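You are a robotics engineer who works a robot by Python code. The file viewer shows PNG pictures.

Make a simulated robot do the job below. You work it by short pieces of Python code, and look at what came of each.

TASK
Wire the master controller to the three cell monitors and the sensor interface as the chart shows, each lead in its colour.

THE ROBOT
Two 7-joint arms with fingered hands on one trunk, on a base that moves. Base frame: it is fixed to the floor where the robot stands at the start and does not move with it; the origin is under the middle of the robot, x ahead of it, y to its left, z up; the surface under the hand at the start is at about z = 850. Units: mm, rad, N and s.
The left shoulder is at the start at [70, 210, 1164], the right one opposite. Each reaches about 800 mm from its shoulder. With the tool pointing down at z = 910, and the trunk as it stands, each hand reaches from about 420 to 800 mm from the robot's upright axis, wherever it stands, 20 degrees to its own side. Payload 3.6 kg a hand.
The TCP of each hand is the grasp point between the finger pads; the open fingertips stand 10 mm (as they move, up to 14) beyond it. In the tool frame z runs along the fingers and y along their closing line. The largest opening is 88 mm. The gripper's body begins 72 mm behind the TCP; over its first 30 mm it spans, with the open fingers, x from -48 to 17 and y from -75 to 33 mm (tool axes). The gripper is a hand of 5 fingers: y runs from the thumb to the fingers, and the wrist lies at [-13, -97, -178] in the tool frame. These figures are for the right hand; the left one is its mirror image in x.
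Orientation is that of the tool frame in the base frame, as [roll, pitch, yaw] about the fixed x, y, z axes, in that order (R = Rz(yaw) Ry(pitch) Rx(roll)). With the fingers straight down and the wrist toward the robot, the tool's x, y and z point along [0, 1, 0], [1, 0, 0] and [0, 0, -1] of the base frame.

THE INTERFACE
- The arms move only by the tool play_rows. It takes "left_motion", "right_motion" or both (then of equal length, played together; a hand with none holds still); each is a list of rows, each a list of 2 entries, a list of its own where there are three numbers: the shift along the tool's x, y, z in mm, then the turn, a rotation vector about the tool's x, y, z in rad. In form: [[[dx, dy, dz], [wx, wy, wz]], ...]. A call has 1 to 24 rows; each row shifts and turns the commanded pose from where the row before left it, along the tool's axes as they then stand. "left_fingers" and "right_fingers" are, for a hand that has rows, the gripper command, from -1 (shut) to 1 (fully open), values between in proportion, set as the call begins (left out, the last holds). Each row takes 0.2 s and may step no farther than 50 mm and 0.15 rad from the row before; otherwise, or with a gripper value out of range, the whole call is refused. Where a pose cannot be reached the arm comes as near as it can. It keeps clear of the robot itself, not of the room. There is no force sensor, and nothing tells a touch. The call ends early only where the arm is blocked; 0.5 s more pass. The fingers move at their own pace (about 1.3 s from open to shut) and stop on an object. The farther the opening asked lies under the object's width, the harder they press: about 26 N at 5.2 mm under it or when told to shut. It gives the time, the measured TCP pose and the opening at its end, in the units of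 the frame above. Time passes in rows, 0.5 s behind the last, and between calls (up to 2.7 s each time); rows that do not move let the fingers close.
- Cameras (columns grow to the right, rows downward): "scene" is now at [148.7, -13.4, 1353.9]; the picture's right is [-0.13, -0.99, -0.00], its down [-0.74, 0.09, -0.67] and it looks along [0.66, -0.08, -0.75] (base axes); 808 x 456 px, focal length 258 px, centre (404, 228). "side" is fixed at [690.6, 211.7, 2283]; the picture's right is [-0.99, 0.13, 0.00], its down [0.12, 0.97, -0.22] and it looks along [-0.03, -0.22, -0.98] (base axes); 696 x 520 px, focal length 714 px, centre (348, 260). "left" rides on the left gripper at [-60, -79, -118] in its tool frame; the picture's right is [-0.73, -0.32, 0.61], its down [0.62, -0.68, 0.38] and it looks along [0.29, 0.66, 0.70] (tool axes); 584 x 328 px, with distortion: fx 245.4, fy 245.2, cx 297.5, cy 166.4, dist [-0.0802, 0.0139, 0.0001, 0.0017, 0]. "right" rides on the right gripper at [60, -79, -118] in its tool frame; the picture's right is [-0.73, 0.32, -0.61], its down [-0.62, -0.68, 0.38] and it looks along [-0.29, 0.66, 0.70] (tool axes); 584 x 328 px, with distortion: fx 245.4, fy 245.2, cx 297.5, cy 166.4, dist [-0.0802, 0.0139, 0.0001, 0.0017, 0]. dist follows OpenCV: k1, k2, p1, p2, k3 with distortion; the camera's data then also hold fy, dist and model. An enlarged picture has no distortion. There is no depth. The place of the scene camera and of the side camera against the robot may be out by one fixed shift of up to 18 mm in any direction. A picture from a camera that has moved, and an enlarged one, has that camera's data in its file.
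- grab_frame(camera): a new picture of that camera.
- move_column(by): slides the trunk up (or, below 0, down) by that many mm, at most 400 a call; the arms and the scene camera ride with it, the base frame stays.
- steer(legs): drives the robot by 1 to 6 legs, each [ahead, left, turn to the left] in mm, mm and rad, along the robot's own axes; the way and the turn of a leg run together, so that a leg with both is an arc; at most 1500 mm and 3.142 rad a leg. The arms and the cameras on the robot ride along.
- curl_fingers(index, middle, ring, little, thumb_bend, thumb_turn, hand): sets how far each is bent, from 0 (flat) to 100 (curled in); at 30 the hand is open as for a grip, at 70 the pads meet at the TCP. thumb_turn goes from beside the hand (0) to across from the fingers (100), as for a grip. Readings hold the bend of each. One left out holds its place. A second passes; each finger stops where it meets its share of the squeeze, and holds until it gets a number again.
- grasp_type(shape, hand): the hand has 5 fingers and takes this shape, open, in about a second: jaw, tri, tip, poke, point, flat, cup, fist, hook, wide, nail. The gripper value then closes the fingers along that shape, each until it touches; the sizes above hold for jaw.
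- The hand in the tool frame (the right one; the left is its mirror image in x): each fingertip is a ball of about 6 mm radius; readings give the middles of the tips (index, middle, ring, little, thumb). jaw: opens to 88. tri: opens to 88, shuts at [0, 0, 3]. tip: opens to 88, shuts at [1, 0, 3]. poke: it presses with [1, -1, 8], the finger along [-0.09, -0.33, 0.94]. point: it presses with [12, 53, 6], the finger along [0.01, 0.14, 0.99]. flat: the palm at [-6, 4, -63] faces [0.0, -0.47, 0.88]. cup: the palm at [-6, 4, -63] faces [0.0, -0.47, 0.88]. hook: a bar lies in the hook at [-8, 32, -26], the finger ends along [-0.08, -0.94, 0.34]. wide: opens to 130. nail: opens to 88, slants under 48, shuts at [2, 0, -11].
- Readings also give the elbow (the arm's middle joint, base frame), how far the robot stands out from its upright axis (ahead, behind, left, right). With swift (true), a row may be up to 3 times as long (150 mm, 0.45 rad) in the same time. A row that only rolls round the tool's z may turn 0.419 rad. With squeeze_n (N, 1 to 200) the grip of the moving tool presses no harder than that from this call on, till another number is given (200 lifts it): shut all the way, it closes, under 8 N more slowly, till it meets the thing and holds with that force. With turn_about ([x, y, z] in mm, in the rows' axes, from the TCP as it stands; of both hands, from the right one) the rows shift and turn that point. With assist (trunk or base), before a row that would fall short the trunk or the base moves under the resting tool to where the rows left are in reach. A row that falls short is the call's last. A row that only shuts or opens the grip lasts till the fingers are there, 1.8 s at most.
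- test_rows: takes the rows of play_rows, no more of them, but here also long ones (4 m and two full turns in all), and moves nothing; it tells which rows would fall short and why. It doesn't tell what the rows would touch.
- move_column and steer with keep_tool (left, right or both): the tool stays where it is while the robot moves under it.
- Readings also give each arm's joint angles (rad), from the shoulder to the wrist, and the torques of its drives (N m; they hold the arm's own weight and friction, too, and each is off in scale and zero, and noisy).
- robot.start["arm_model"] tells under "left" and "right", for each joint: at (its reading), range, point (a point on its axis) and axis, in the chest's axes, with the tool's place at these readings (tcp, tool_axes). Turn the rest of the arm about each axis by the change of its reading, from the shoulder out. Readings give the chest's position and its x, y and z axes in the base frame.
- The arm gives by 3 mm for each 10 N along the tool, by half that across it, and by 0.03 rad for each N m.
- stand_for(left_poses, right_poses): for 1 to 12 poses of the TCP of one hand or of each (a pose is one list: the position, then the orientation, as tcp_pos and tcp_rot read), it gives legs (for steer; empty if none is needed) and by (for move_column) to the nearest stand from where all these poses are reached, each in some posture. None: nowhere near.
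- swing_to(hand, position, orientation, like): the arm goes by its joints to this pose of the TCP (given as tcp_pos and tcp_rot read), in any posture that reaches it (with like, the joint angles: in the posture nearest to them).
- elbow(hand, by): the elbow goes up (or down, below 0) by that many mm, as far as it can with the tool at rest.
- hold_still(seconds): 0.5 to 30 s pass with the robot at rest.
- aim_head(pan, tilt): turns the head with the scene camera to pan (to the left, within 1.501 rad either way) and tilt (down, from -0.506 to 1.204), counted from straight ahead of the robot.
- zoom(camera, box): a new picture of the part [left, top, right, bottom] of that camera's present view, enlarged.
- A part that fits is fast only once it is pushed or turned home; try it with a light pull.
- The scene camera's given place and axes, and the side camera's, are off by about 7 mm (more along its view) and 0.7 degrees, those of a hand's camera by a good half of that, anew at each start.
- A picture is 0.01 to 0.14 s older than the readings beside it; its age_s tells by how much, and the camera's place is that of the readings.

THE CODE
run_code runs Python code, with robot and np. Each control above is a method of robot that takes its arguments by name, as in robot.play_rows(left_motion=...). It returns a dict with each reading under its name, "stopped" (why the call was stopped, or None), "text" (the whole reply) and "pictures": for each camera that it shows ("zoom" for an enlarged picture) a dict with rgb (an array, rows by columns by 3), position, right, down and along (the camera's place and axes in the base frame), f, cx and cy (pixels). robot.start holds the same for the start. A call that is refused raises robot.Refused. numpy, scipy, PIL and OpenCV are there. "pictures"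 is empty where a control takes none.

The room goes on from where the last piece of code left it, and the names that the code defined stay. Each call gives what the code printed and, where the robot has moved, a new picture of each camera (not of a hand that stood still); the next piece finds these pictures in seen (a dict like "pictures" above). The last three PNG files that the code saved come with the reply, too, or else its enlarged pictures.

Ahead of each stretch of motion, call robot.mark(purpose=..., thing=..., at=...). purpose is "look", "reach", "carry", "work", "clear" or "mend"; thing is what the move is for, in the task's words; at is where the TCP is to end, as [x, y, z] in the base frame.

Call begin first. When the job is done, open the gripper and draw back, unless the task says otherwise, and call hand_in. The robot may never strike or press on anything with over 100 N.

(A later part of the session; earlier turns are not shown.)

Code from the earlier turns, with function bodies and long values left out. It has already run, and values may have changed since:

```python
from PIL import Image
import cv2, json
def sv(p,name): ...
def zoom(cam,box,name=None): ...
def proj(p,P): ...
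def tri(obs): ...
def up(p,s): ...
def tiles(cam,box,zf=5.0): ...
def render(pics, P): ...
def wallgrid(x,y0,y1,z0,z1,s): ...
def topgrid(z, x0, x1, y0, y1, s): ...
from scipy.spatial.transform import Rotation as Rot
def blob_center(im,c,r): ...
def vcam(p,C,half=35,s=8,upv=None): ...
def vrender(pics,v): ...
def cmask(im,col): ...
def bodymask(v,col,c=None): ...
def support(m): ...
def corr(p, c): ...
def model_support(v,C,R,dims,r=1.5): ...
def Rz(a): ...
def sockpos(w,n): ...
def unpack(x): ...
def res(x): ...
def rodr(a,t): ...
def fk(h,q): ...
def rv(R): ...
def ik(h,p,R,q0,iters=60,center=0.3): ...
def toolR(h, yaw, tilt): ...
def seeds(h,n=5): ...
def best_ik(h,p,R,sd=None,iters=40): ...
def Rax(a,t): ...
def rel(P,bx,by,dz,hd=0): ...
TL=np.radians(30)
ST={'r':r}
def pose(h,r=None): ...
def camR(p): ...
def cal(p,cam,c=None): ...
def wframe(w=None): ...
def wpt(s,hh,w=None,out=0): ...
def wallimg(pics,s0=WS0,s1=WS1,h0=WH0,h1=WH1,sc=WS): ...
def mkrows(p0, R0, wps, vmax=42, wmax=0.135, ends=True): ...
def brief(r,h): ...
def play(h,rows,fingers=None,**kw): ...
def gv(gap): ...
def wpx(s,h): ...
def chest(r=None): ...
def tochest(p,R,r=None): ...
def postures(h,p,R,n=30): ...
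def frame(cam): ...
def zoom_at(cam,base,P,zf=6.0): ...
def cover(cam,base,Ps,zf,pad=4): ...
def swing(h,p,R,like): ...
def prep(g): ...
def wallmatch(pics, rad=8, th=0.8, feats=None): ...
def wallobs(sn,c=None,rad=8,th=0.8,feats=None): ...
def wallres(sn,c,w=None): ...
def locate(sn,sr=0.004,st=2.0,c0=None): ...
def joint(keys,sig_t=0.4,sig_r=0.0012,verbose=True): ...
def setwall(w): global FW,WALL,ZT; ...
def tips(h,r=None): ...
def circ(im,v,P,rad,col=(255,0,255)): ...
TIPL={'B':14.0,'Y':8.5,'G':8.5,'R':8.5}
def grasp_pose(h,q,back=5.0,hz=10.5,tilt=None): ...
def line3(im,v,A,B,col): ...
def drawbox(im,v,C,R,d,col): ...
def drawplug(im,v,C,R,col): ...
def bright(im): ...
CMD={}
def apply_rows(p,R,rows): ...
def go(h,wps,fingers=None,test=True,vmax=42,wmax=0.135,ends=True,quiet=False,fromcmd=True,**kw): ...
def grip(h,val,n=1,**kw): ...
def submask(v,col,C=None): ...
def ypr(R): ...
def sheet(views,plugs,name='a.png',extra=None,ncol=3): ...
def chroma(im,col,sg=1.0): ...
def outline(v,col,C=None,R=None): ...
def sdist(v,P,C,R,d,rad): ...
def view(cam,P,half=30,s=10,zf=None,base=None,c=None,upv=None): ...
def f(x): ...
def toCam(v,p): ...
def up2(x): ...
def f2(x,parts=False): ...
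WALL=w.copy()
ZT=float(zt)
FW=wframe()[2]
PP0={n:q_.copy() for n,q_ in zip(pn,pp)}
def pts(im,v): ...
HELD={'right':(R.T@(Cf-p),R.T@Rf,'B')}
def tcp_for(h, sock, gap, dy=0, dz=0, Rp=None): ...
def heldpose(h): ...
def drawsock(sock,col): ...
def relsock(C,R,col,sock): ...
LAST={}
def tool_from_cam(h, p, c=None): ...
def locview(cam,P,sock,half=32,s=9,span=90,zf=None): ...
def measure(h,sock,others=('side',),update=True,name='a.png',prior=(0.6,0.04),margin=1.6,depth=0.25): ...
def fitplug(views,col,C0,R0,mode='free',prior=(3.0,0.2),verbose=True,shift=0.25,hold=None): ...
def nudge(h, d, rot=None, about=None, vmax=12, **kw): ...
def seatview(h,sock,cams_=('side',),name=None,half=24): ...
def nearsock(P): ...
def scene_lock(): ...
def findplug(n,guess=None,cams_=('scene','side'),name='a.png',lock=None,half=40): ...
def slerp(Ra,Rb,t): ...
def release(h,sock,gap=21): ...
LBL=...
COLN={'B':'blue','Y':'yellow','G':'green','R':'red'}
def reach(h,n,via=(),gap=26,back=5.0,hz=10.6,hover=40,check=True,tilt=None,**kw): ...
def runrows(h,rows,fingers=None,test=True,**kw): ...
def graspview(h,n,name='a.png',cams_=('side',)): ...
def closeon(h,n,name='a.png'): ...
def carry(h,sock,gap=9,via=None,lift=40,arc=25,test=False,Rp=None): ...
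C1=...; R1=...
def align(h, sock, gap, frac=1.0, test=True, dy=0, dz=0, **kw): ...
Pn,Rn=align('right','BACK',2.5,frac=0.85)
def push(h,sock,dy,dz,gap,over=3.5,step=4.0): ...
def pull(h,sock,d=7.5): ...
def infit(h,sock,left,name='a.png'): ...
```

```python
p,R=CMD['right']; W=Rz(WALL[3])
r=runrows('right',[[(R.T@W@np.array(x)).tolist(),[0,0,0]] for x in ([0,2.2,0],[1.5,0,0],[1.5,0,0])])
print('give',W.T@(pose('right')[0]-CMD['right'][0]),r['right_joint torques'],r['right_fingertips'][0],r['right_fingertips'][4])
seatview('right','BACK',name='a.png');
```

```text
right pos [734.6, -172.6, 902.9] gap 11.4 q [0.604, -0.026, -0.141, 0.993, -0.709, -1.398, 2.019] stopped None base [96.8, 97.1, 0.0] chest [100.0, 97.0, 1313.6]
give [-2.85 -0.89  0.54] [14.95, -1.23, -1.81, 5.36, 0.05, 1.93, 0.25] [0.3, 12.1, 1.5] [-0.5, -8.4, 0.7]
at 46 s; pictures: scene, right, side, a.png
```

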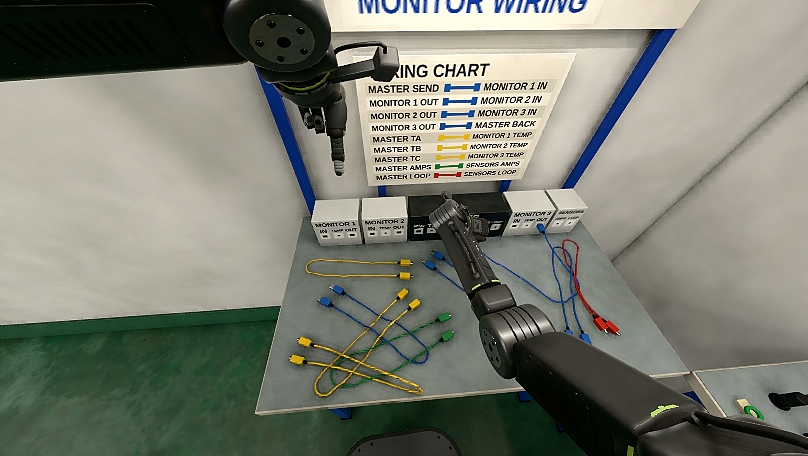

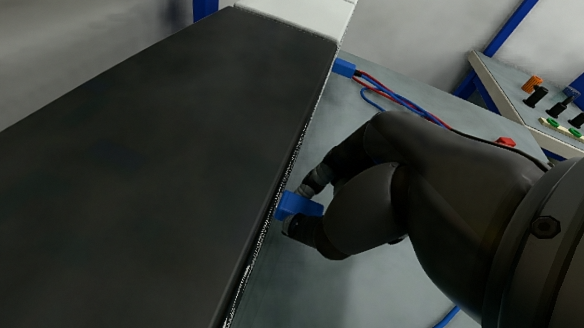

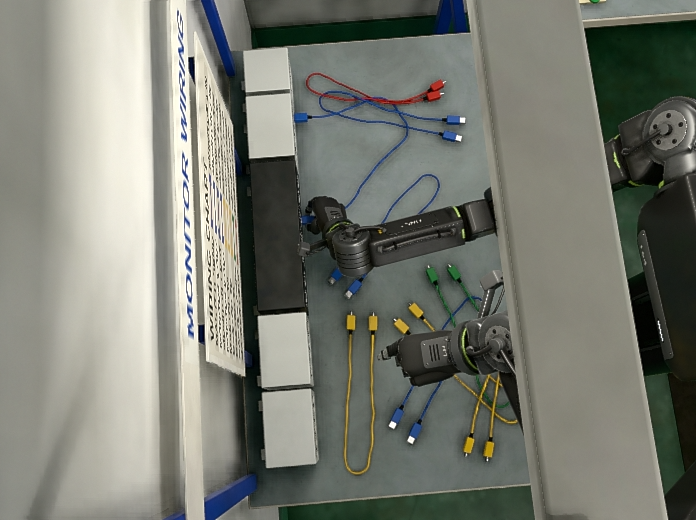

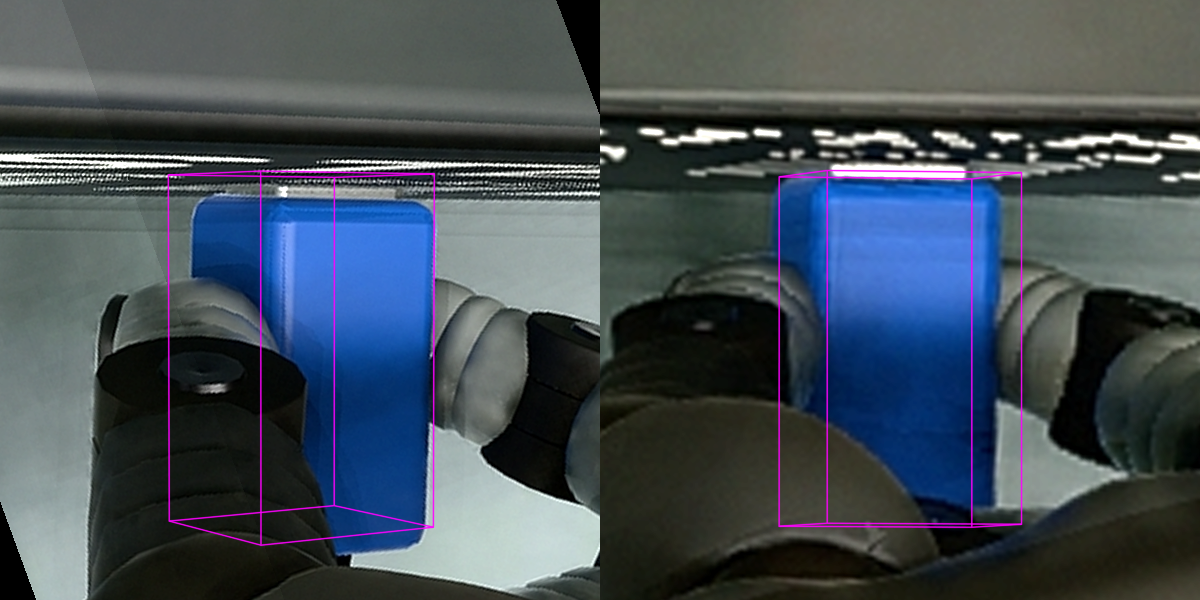

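```python
r=nudge('right',[2.5,0,0],vmax=2,quiet=True); print('give',W.T@(pose('right')[0]-CMD['right'][0]),r['right_joint torques'])
i1=seatview('right','BACK')
pull('right','BACK',8.5)
i2=seatview('right','BACK'); Image.fromarray(np.vstack([i1,i2])).save('a.png')
```

```text
err [-5.19 -0.34  0.54] [-0.01  0.24 -0.07] 2 rows
give [-5.17 -0.58  0.54] [16.67, -0.9, -1.38, 5.48, -0.13, 2.26, 0.35]
  err [ 1.2  -0.93  1.14] [-0.02  0.12  0.27] 3 rows
  pull give [ 1.24 -0.87  1.14] torques [11.22, -0.73, -1.35, 3.85, 0.23, 0.2, 0.09]
at 48 s; pictures: scene, side, a.png
```

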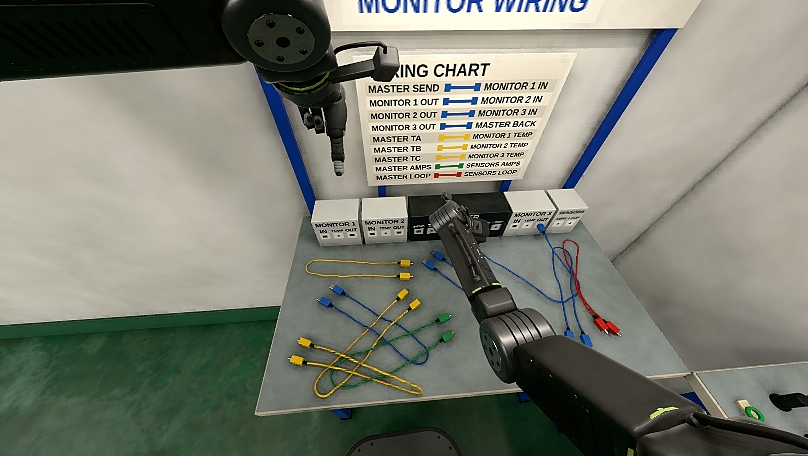

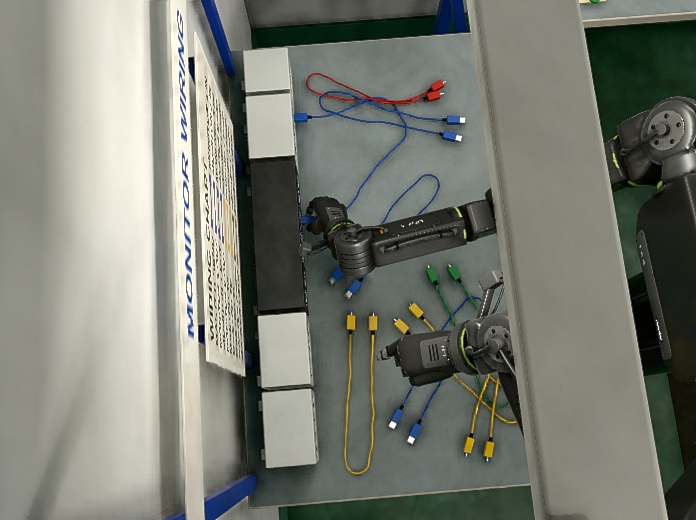

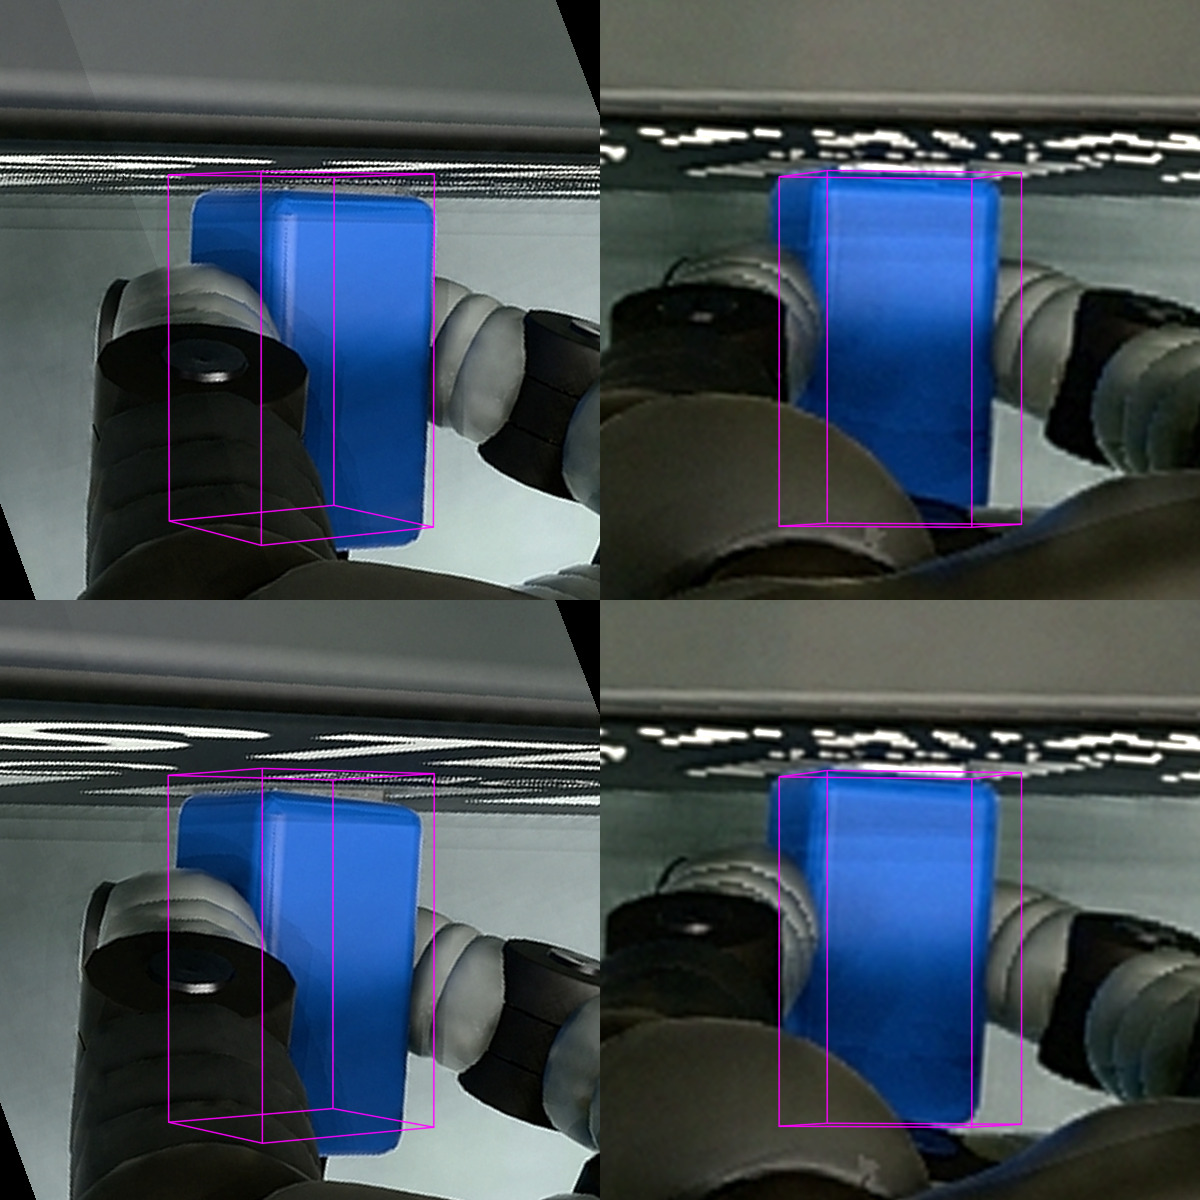

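```python
held_b=HELD['right']
via=release('right','BACK')
seatview('right','BACK',name='a.png');
```

```text
released gap 22.8 [731.9, -172.5, 901.0]
at 49 s; pictures: scene, right, side, a.png
```

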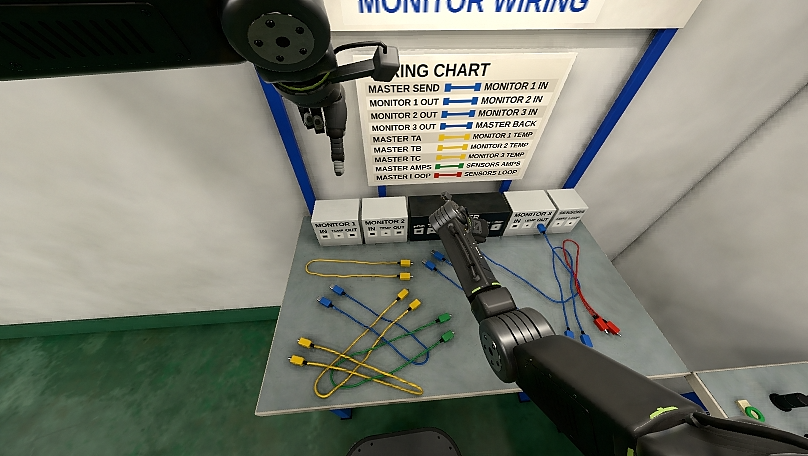

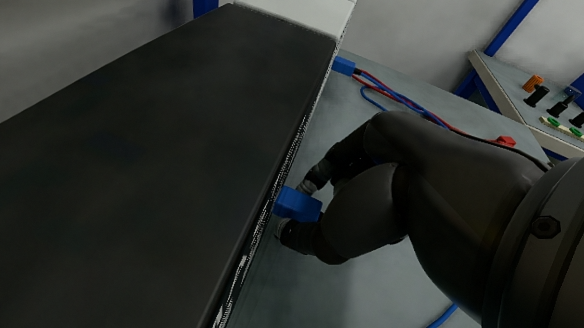

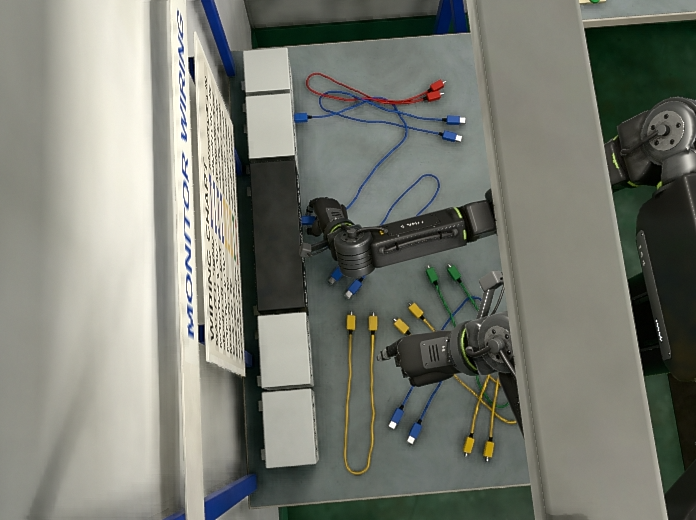

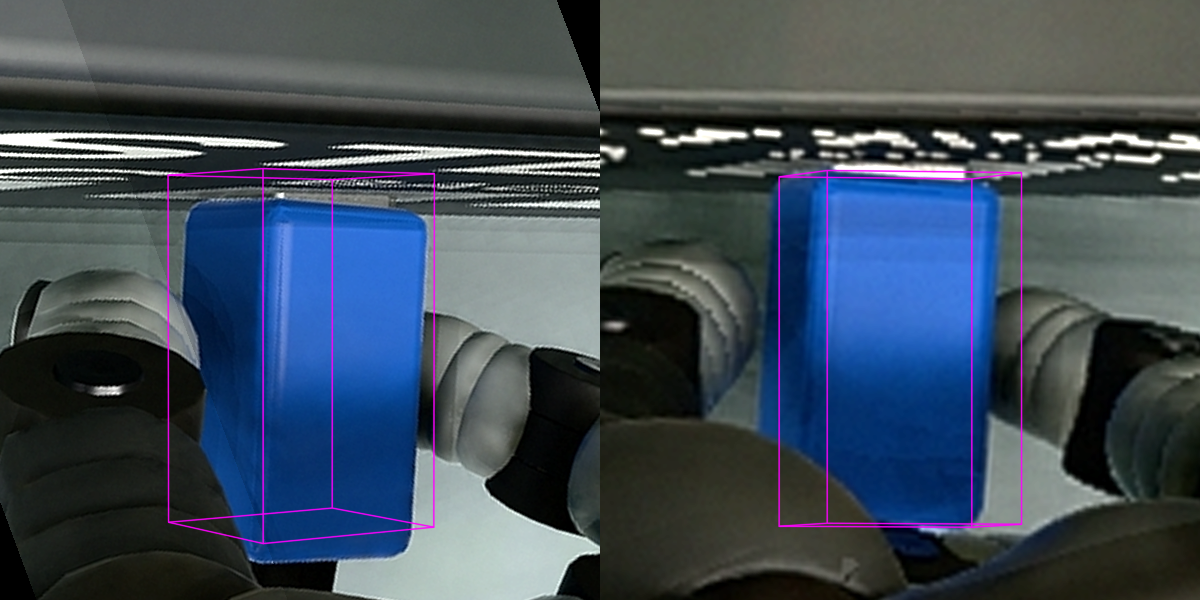

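```python
HELD['right']=held_b
C,R,pw,Rw=infit('right','BACK',1.0); print(pw,pose('right')[0],CMD['right'][0],ST['r']['right_fingertips'][0],ST['r']['right_fingertips'][4])
print(ypr(Rz(WALL[3]).T@Rw@toolR('right',0,TL).T))
```

```text
fit [('right', 229, 0.05)] shifts [-0.24 -0.16]
[10.99 -1.1   0.77] [-1.41 -3.15 -0.11] in tool [0.81 4.05 2.65] was [1.67 1.28 3.82] plug-centre minus TCP (wall axes) [ 1.63 -4.21 -1.94]
  fit [('right', 229, 0.05), ('side', 115, 0.12)] shifts [-1.28  0.37  1.05 -1.2 ]
[11.72 -0.96 -0.53] [-3.   -1.01  2.77] in tool [1.3  3.12 3.18] was [1.67 1.28 3.82] plug-centre minus TCP (wall axes) [ 2.36 -3.32 -2.23]
[ 731.67 -171.9   901.95] [ 731.9 -172.5  901. ] [ 733.   -171.64  902.36] [0.2, 16.9, 4.0] [1.9, -14.0, 2.7]
[-3.47  4.36 -1.4 ]
at 49 s; pictures: a.png
```

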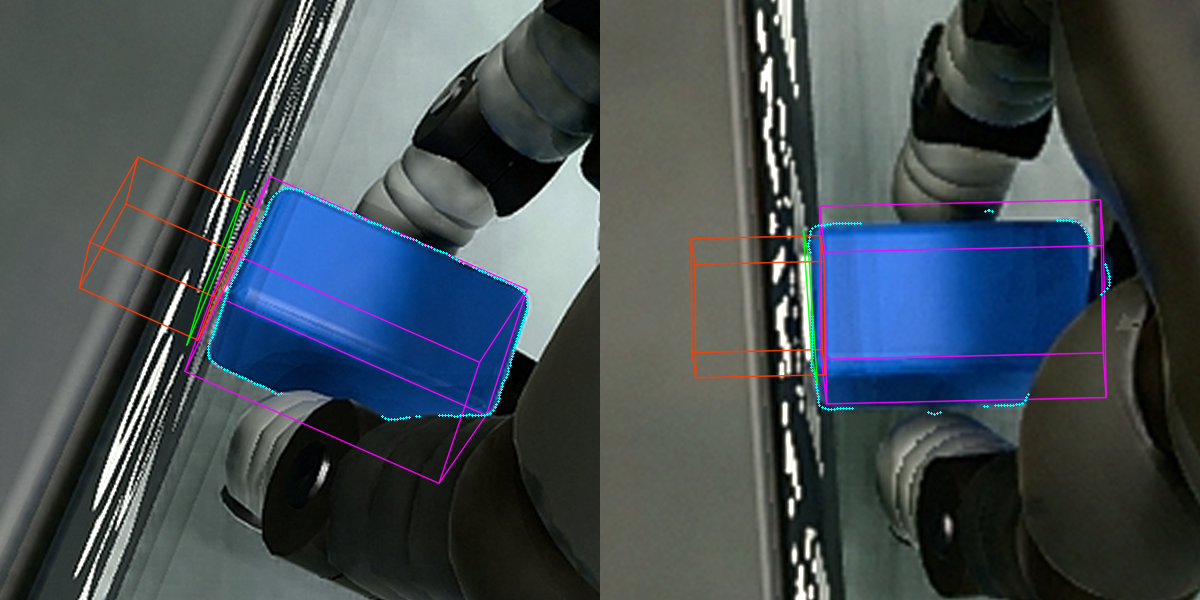

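```python
robot.mark(purpose='mend',thing='blue plug into MASTER BACK',at=pose('right')[0].tolist())
p,R=CMD['right']; Rn=toolR('right',WALL[3],TL)
go('right',[(p+W@[-4.5,-3.2,0.5],Rn)],wmax=0.06)
grip('right',-1)
p,R=CMD['right']
r=runrows('right',[[(R.T@W@np.array(x)).tolist(),[0,0,0]] for x in ([2.5,0.4,0],[2.5,0.4,0],[2,0,0])])
print('give',W.T@(pose('right')[0]-CMD['right'][0]),r['right_joint torques'],r['right_fingertips'][0],r['right_fingertips'][4])
seatview('right','BACK',name='a.png');
```

```text
right pos [728.2, -173.9, 902.4] gap 19.8 q [0.497, 0.0, -0.141, 1.155, -0.682, -1.34, 1.99] stopped None base [96.8, 97.1, 0.0] chest [101.5, 96.4, 1313.9]
  err [-0.16  0.73 -0.46] [-0.01  0.32 -0.2 ] 2 rows
gap 8.8 tips [-0.6, 10.5, 3.0] [-0.4, -10.2, 2.5] pos [728.1, -174.4, 902.3] None
right pos [731.9, -176.0, 900.8] gap 8.9 q [0.522, -0.003, -0.14, 1.115, -0.686, -1.333, 1.997] stopped None base [96.7, 97.1, 0.0] chest [99.5, 96.8, 1314.2]
give [-3.4  -2.   -2.06] [16.58, -0.81, -1.66, 5.97, -0.21, 2.23, 0.28] [-0.1, 11.7, 3.3] [-2.2, -9.0, 0.7]
at 52 s; pictures: scene, right, side, a.png
```

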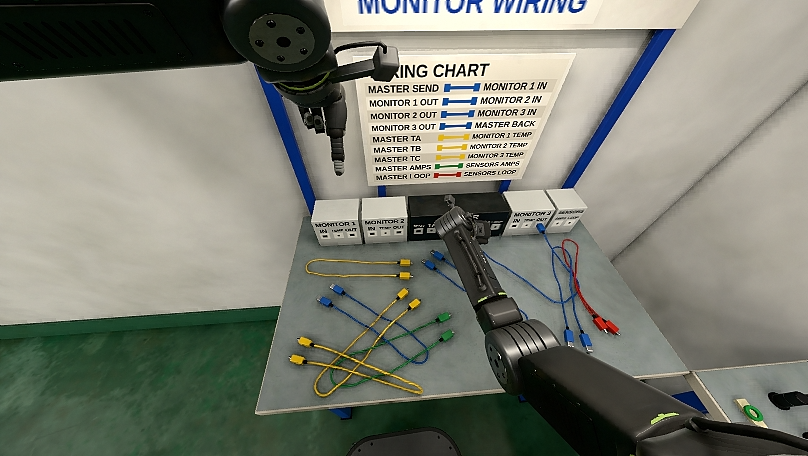

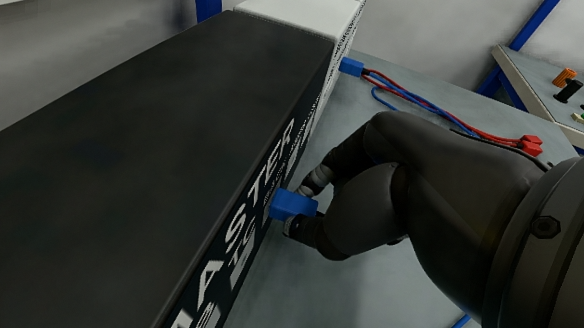

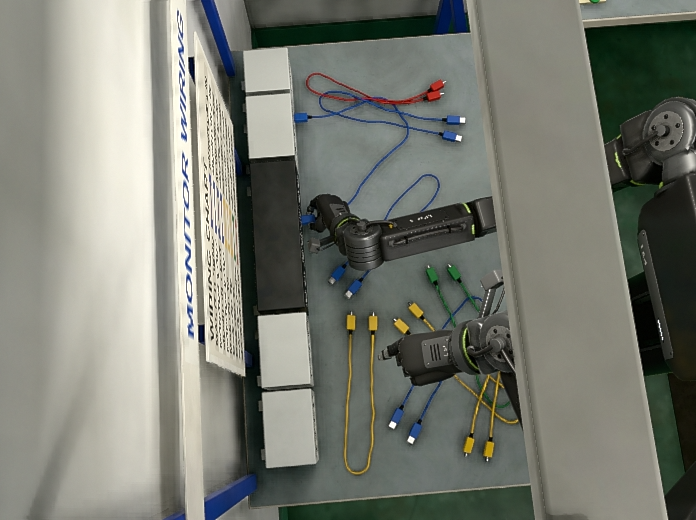

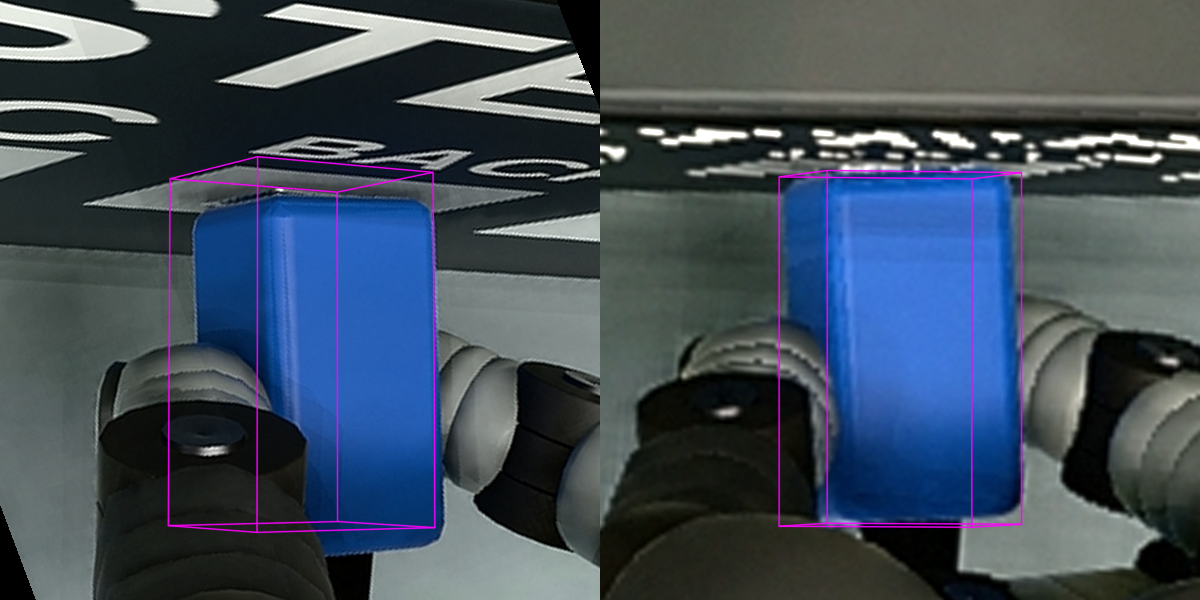

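```python
robot.mark(purpose='work',thing='blue plug in MASTER BACK',at=pose('right')[0].tolist())
r=nudge('right',[-9.5,0,0],vmax=4,quiet=True); print('give',W.T@(pose('right')[0]-CMD['right'][0]),r['right_joint torques'])
seatview('right','BACK',name='a.png');
```

```text
err [ 1.61 -1.18 -1.76] [-0.01  0.38 -0.09] 3 rows
give [ 1.66 -1.11 -1.76] [9.99, 0.15, -0.83, 3.99, -0.08, -0.3, -0.04]
at 53 s; pictures: scene, side, a.png
```

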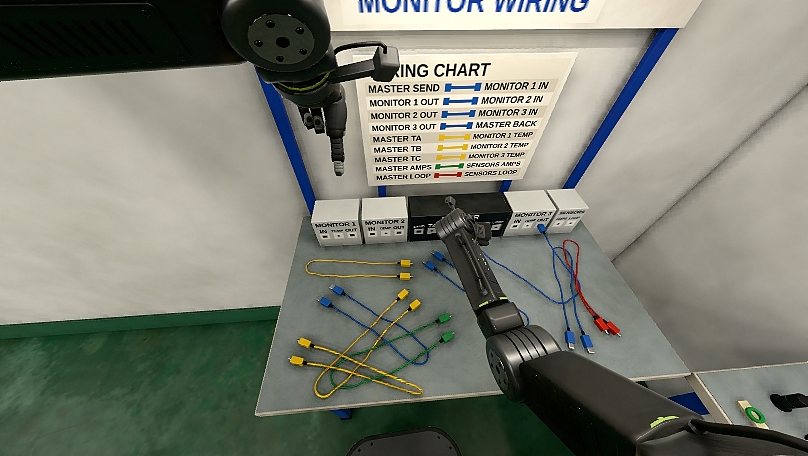

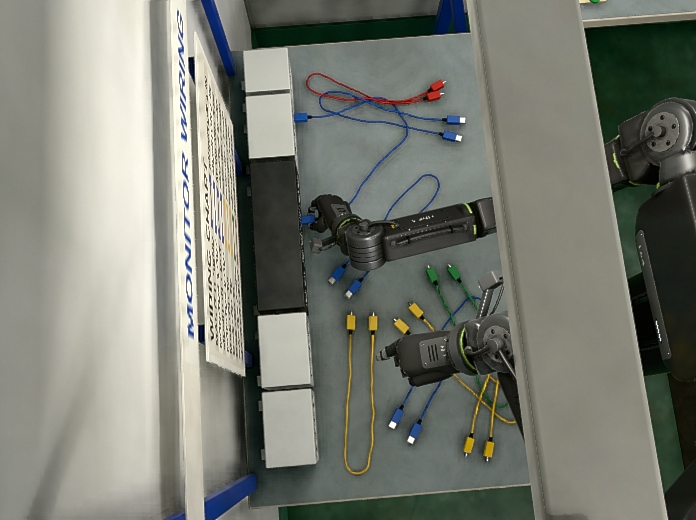

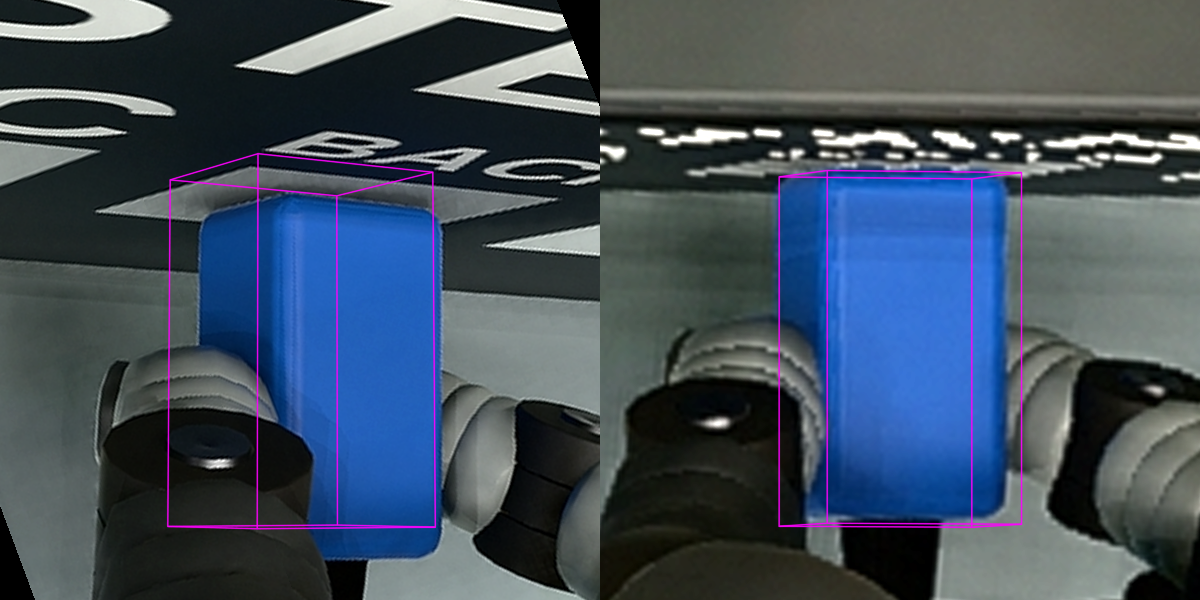

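```python
def survey(box=(330,800,400,-600),z=None,s=1.6,cams_=('scene','side'),names_=('a.png','b.png'),zf=None):
    x0,x1,y0,y1=box; z=ZT+5 if z is None else z; G=topgrid(z,x0,x1,y0,y1,s); out={}
    for cam,nm in zip(cams_,names_):
        base=frame(cam); cs=[[a,b,z] for a in(x0,x1) for b in(y0,y1)]
        t=cover(cam,base,cs,zf or (3.2 if s<2.5 else 6),0); im=render([cal(p,cam) for p in t+[base]],G)
        step=50 if s<2.5 else 20
        for x in range(int(np.ceil(x0/step))*step,x1,step):
            v=int((x1-x)*s); cv2.line(im,(0,v),(12,v),(255,255,255),1); cv2.putText(im,str(x),(14,v+4),0,0.45,(255,255,255),1)
        for y in range(int(np.ceil(y1/step))*step,y0,step):
            u=int((y0-y)*s); cv2.line(im,(u,im.shape[0]-12),(u,im.shape[0]),(255,255,255),1); cv2.putText(im,str(y),(u-14,im.shape[0]-16),0,0.45,(255,255,255),1)
        out[cam]=im
        if nm: Image.fromarray(im).save(nm)
    return out
survey((360,760,-250,-600),s=2.6);
```

```text
at 53 s; pictures: a.png, b.png
```

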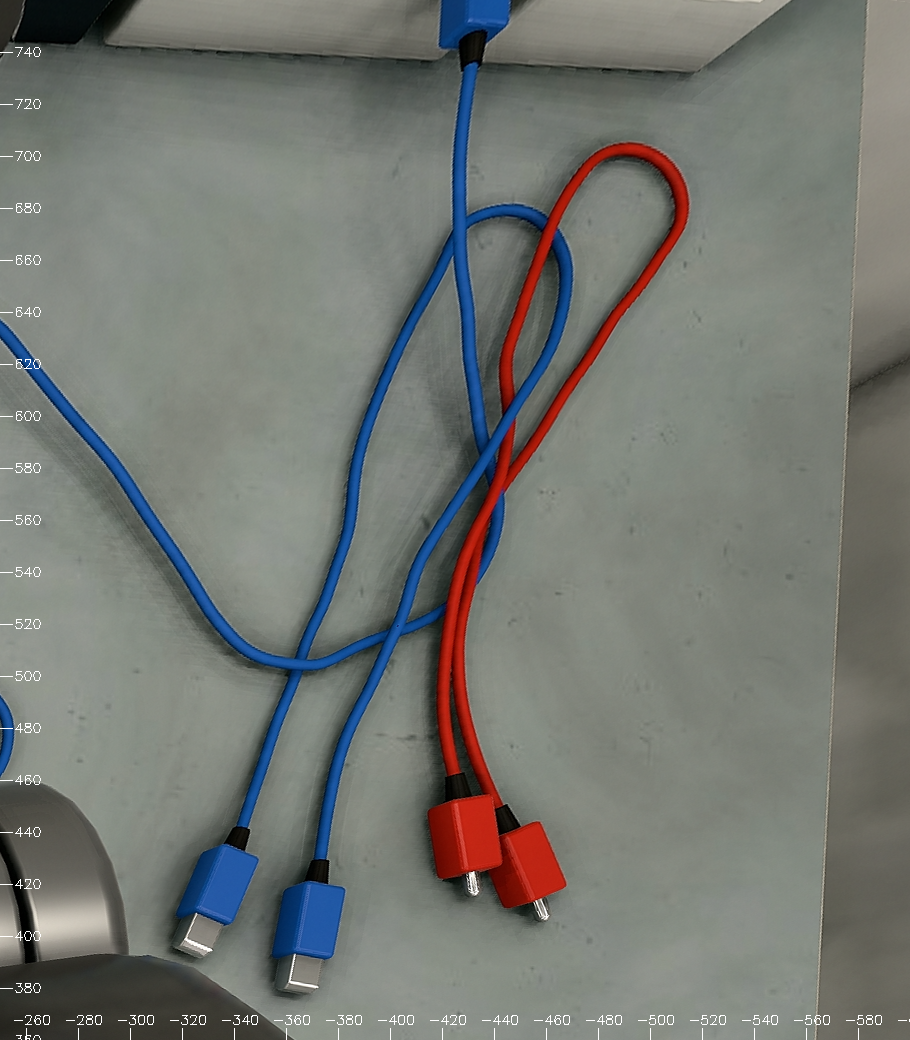

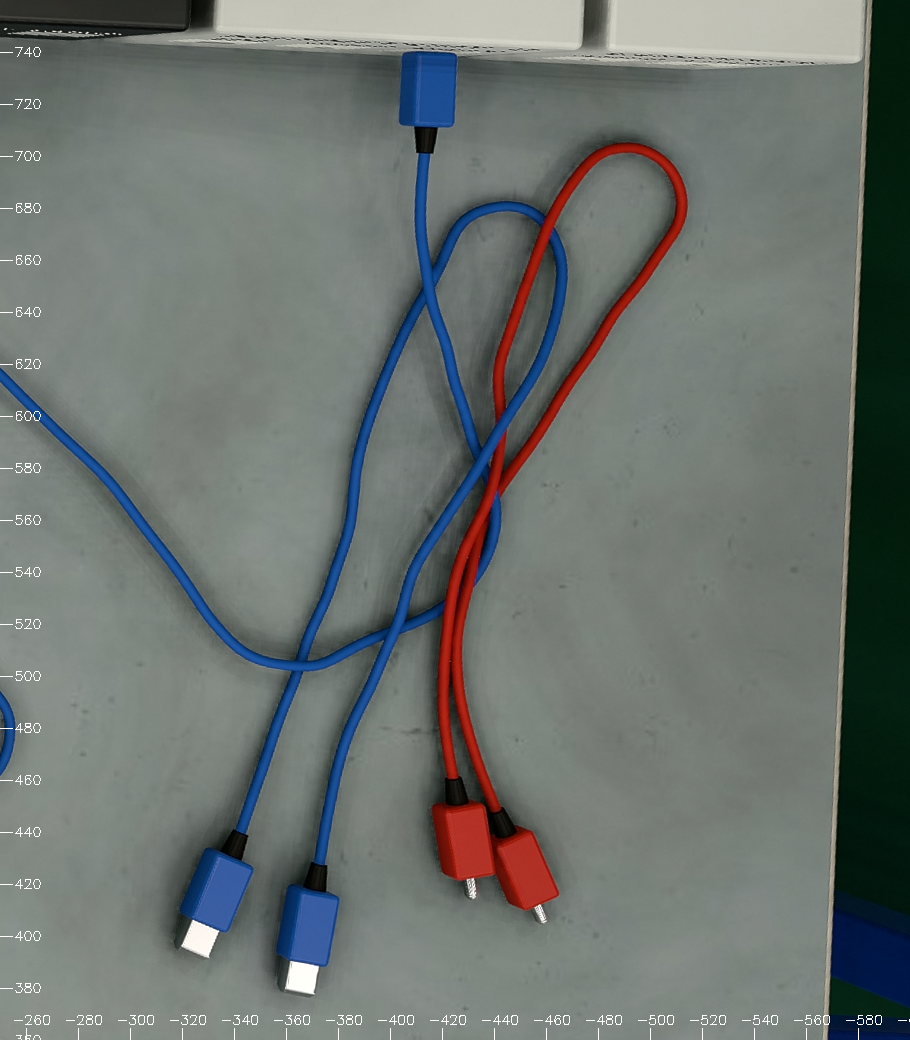

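```python
z=zoom('side',[500,200,696,420]); sv(z,'a.png')
z2=zoom('scene',[300,350,640,456]); sv(z2,'b.png')
PP0['Ra']=np.array([436.2,-425.4,np.radians(188)]); PP0['Rb']=np.array([426.2,-449.6,np.radians(202)])
q=PP0['Rb']
for dz_ in (50,150,230):
  for bx_,hd in [(100,0),(100,25),(60,45),(150,0)]:
    print(dz_,bx_,hd,[round(float(best_ik('right',rel([q[0],q[1],860],bx_,by,dz_,np.radians(hd)),toolR('right',q[2]-np.radians(hd),TL),seeds('right',3))[0]),2) for by in [-300,-250,-200,-100]])
```

```text
50 100 0 [0.14, 0.15, 0.04, -1.0]
50 100 25 [0.23, 0.27, 0.27, 0.18]
50 60 45 [0.05, 0.54, 0.35, 0.27]
50 150 0 [0.19, 0.16, 0.1, -1.0]
150 100 0 [0.16, 0.13, 0.09, -1.0]
150 100 25 [0.29, 0.32, 0.35, 0.19]
150 60 45 [0.56, 0.55, 0.49, 0.29]
150 150 0 [0.23, 0.2, 0.21, 0.05]
230 100 0 [0.15, 0.12, 0.08, 0.01]
230 100 25 [0.42, 0.27, 0.32, 0.16]
230 60 45 [0.45, 0.29, 0.22, 0.1]
230 150 0 [0.28, 0.25, 0.17, 0.07]
at 53 s; pictures: a.png, b.png
```

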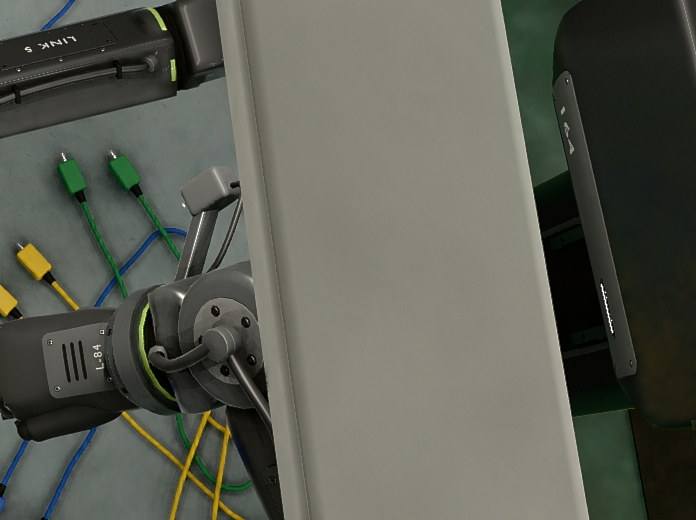

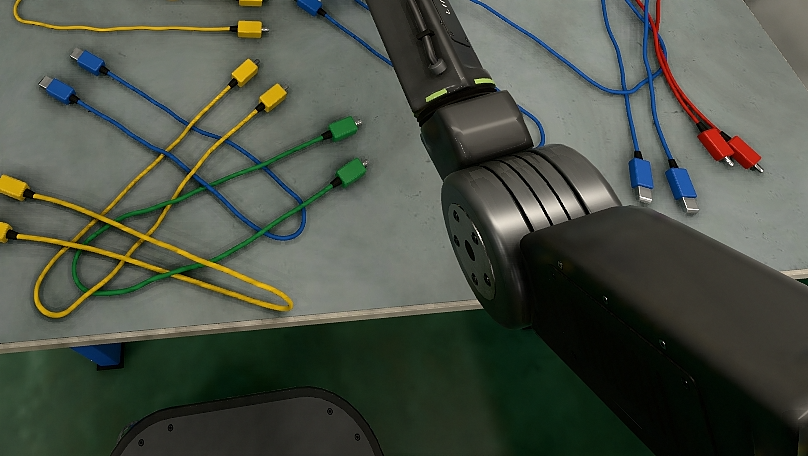

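```python
ys=list(range(-500,1,100))
for tl in [42]:
  R=toolR('right',WALL[3],np.radians(tl))
  for dz_ in [150,230]:
    print('tilt',tl,'trunk',dz_,'  y:',ys)
    for dx in [680,630,580]:
        print(dx,[round(float(best_ik('right',np.array([dx,y,902-1164.6-dz_]),R)[0]),2) for y in ys])
# continuous trace from SL back to the red pick
for (bx_,by_,hd) in [(110,-180,25),(100,-150,35)]:
    hd=np.radians(hd); qq=np.array([0.5,0.3,0.2,1.1,-0.5,-1.0,1.66]); A=sockpos(WALL,'SL')-FW*25; B=np.array([430,-450,861.]); print(bx_,by_)
    for t in np.linspace(0,1,9):
        P=A+(B-A)*t+[0,0,60*np.sin(np.pi*t)]; qq,err,mg,Pn=ik('right',rel(P,bx_,by_,150,hd),toolR('right',np.radians(202*t)-hd,TL),qq,center=0.1)
        print(round(202*t),qq,round(err,1),round(mg.min(),2),(Rz(hd)@Pn[3]+[bx_,by_,1314]).round())
```

```text
tilt 42 trunk 150   y: [-500, -400, -300, -200, -100, 0]
680 [0.33, 0.47, 0.35, 0.23, -1.0, -1.0]
630 [0.6, 0.45, 0.33, 0.21, 0.08, -1.0]
580 [0.59, 0.44, 0.32, 0.19, 0.07, -1.0]
tilt 42 trunk 230   y: [-500, -400, -300, -200, -100, 0]
680 [-1.0, -1.0, -1.0, -1.0, -1.0, -1.0]
630 [-1.0, 0.43, 0.34, 0.23, -1.0, -1.0]
580 [0.53, 0.42, 0.34, 0.24, 0.11, -1.0]
110 -180
0 [ 0.16 -0.04  0.72  1.68 -0.66 -1.16  1.51] 0.0 0.26 [ 328. -318. 1015.]
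25 [-0.15  0.09  0.66  1.93 -0.13 -1.11  1.17] 0.0 0.31 [ 258. -393. 1011.]
50 [-0.46  0.3   0.68  2.01  0.43 -0.97  0.88] 0.0 0.44 [ 209. -485. 1047.]
76 [-0.61  0.4   0.77  1.96  1.01 -0.94  0.31] 0.0 0.48 [ 193. -527. 1078.]
101 [-0.69  0.53  0.78  1.84  1.46 -1.06 -0.22] 0.0 0.36 [ 201. -560. 1105.]
126 [-0.78  0.72  0.68  1.71  1.77 -1.17 -0.65] 0.0 0.25 [ 228. -595. 1143.]
152 [-0.82  0.95  0.48  1.62  1.97 -1.24 -1.03] 0.0 0.17 [ 274. -619. 1181.]
177 [-0.75  1.24  0.08  1.58  2.13 -1.2  -1.38] 0.0 0.21 [ 341. -624. 1223.]
202 [-0.16  1.35 -0.7   1.61  2.06 -1.19 -1.59] 0.0 0.22 [ 392. -605. 1228.]
100 -150
0 [ 0.06  0.09  0.94  1.68 -0.5  -1.15  1.47] 0.0 0.27 [ 333. -304. 1013.]
25 [-0.27  0.14  0.94  1.89  0.04 -1.06  1.12] 0.0 0.36 [ 261. -373. 1020.]
50 [-0.54  0.22  1.    1.92  0.63 -0.94  0.68] 0.0 0.47 [ 216. -435. 1053.]
76 [-0.65  0.28  1.08  1.84  1.17 -1.02  0.08] 0.0 0.4 [ 205. -467. 1077.]
101 [-0.78  0.41  1.05  1.7   1.58 -1.16 -0.4 ] 0.0 0.26 [ 212. -506. 1112.]
126 [-0.9   0.59  0.93  1.56  1.85 -1.28 -0.81] 0.0 0.13 [ 238. -541. 1151.]
152 [-0.99  0.78  0.74  1.48  1.99 -1.38 -1.17] 0.0 0.04 [ 276. -562. 1184.]
177 [-1.03  0.97  0.51  1.47  2.03 -1.39 -1.49] 0.0 0.02 [ 321. -569. 1209.]
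202 [-1.    1.19  0.17  1.53  2.03 -1.28 -1.73] 0.0 0.14 [ 378. -561. 1232.]
at 53 s; pictures: none, as the robot has not moved
```

```python
def basepose(r=None): return np.array((r or ST['r'])['robot x, y, heading'],float)
def drive(x,y,hd=0.0,keep=None,legs=None):
    b=basepose(); c0,M0=chest(); h0=np.arctan2(M0[1,0],M0[0,0]); d=Rz(-h0)@np.array([x-b[0],y-b[1],0]); th=np.radians(hd)-h0
    if legs is None:
        if abs(th)>0.02:   # a leg with a turn is an arc: undo its chord rotation
            d=Rz(-th/2)@d*(th/2)/np.sin(th/2)
        else: th=0.0
        legs=[[float(d[0]),float(d[1]),float(th)]]
    kw={'keep_tool':keep} if keep else {}
    r=robot.steer(legs=legs,**kw); ST['r']=r; b1=basepose(); c1,M1=chest(); h1=np.arctan2(M1[1,0],M1[0,0])
    print('base',b1[:2],'heading',np.degrees(h1).round(2),'stopped',r['stopped'])
    for l in r['text'].split('\n'):
        if 'bump' in l or 'short' in l or 'block' in l: print('!!',l)
    Q=Rz(h1-h0)
    for h in('left','right'):
        if h in CMD and not(keep in(h,'both')):
            p,R=CMD[h]; CMD[h]=(Q@(p-np.r_[b[:2],0])+np.r_[b1[:2],0],Q@R); print('  ',h,'reading-cmd',pose(h)[0]-CMD[h][0])
        elif h not in CMD: CMD[h]=pose(h)
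    return r
def swing(h,p,R,like):
    r=robot.swing_to(hand=h,position=[float(v) for v in p],orientation=Rot.from_matrix(R).as_euler('xyz').tolist(),like=[float(v) for v in like]); ST['r']=r
    CMD[h]=(np.array(p,float),R); brief(r,h); p2,R2=pose(h); print('  err',p2-p,np.degrees(rv(R2@R.T))); return r
def simswing(h,qt,n=9):
    qc=np.array(ST['r'][h+'_joint angles']); c,M=chest()
    for t in np.linspace(0,1,n):
        p,R,_,Pn=fk(h,qc+(qt-qc)*t); print('  tcp',(M@p+c).round(),'wrist',(M@Pn[5]+c).round(),'elbow',(M@Pn[3]+c).round())
via=release('right','BACK')
Rp=toolR('right',np.radians(70),TL)
go('right',via+[(np.array([560,-290,1010.]),Rp)])
seatview(None,'BACK',('scene','side'),'b.png',half=30)
robot.mark(purpose='reach',thing='plug of the yellow lead',at=[632,44,861])
drive(100,-130,0)
findplug('Y1b')
T40=np.radians(40); Pg,Rg=grasp_pose('left',PP0['Y1b'],tilt=T40)
print('pick');postures('left',Pg,Rg,12); print('ins');postures('left',sockpos(WALL,'M1T')-FW*20,toolR('left',WALL[3],T40),12)
```

```text
released gap 20.9 [727.5, -174.8, 901.3]
right pos [561.3, -289.8, 1010.6] gap 19.0 q [-0.206, 0.728, 0.368, 1.934, 0.997, -1.096, 0.496] stopped None base [96.8, 97.1, 0.0] chest [100.9, 95.7, 1313.5]
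  err [1.3 0.2 0.6] [ 0.08  0.32 -0.08] 13 rows
base [ 101.4 -132. ] heading -0.02 stopped None
   right reading-cmd [-1.05  1.52 -0.2 ]
  scene feats 48 rms 0.06 corr [ 0.    0.21 -0.24]
  fit [('scene', 303, 0.1), ('side', 285, 0.18)] shifts [-0.04 -0.04  0.14 -0.09]
Y1b [632.5   40.72 857.38] yaw -99.0 | free fit [632.43  40.72 858.05] [-98.88   1.27   2.26]
pick
   0.73 [ 0.34  0.59 -0.55  1.27  1.47 -0.69 -0.1 ] elbow [ 283.  237. 1075.]
   0.71 [ 1.04  0.8  -1.86  1.27  0.09  0.21  2.05] elbow [ 368.  281. 1189.]
   0.36 [ 1.23  0.73 -2.21  1.27 -2.27 -0.29 -1.68] elbow [ 395.  268. 1217.]
   0.06 [ 1.26 -0.28  2.27  1.27 -0.63 -1.35 -1.51] elbow [ 451.   17. 1205.]
ins
   0.44 [ 0.45  0.04  0.13  1.14 -0.7  -0.93  1.86] elbow [ 330.   95. 1052.]
   0.31 [ 0.48 -0.09  0.34  1.14  2.32  0.84 -1.4 ] elbow [ 337.   63. 1056.]
   0.22 [ 1.27  0.59 -2.1   1.14 -2.64  1.05 -0.06] elbow [ 423.  231. 1223.]
   0.21 [ 0.53 -0.19  0.52  1.14 -0.92 -0.75  1.63] elbow [ 345.   37. 1065.]
   0.02 [ 1.28 -0.39  2.11  1.14 -1.74  0.04  1.11] elbow [ 447.  -12. 1216.]
at 61 s; pictures: scene, right, left, side, b.png, a.png
```

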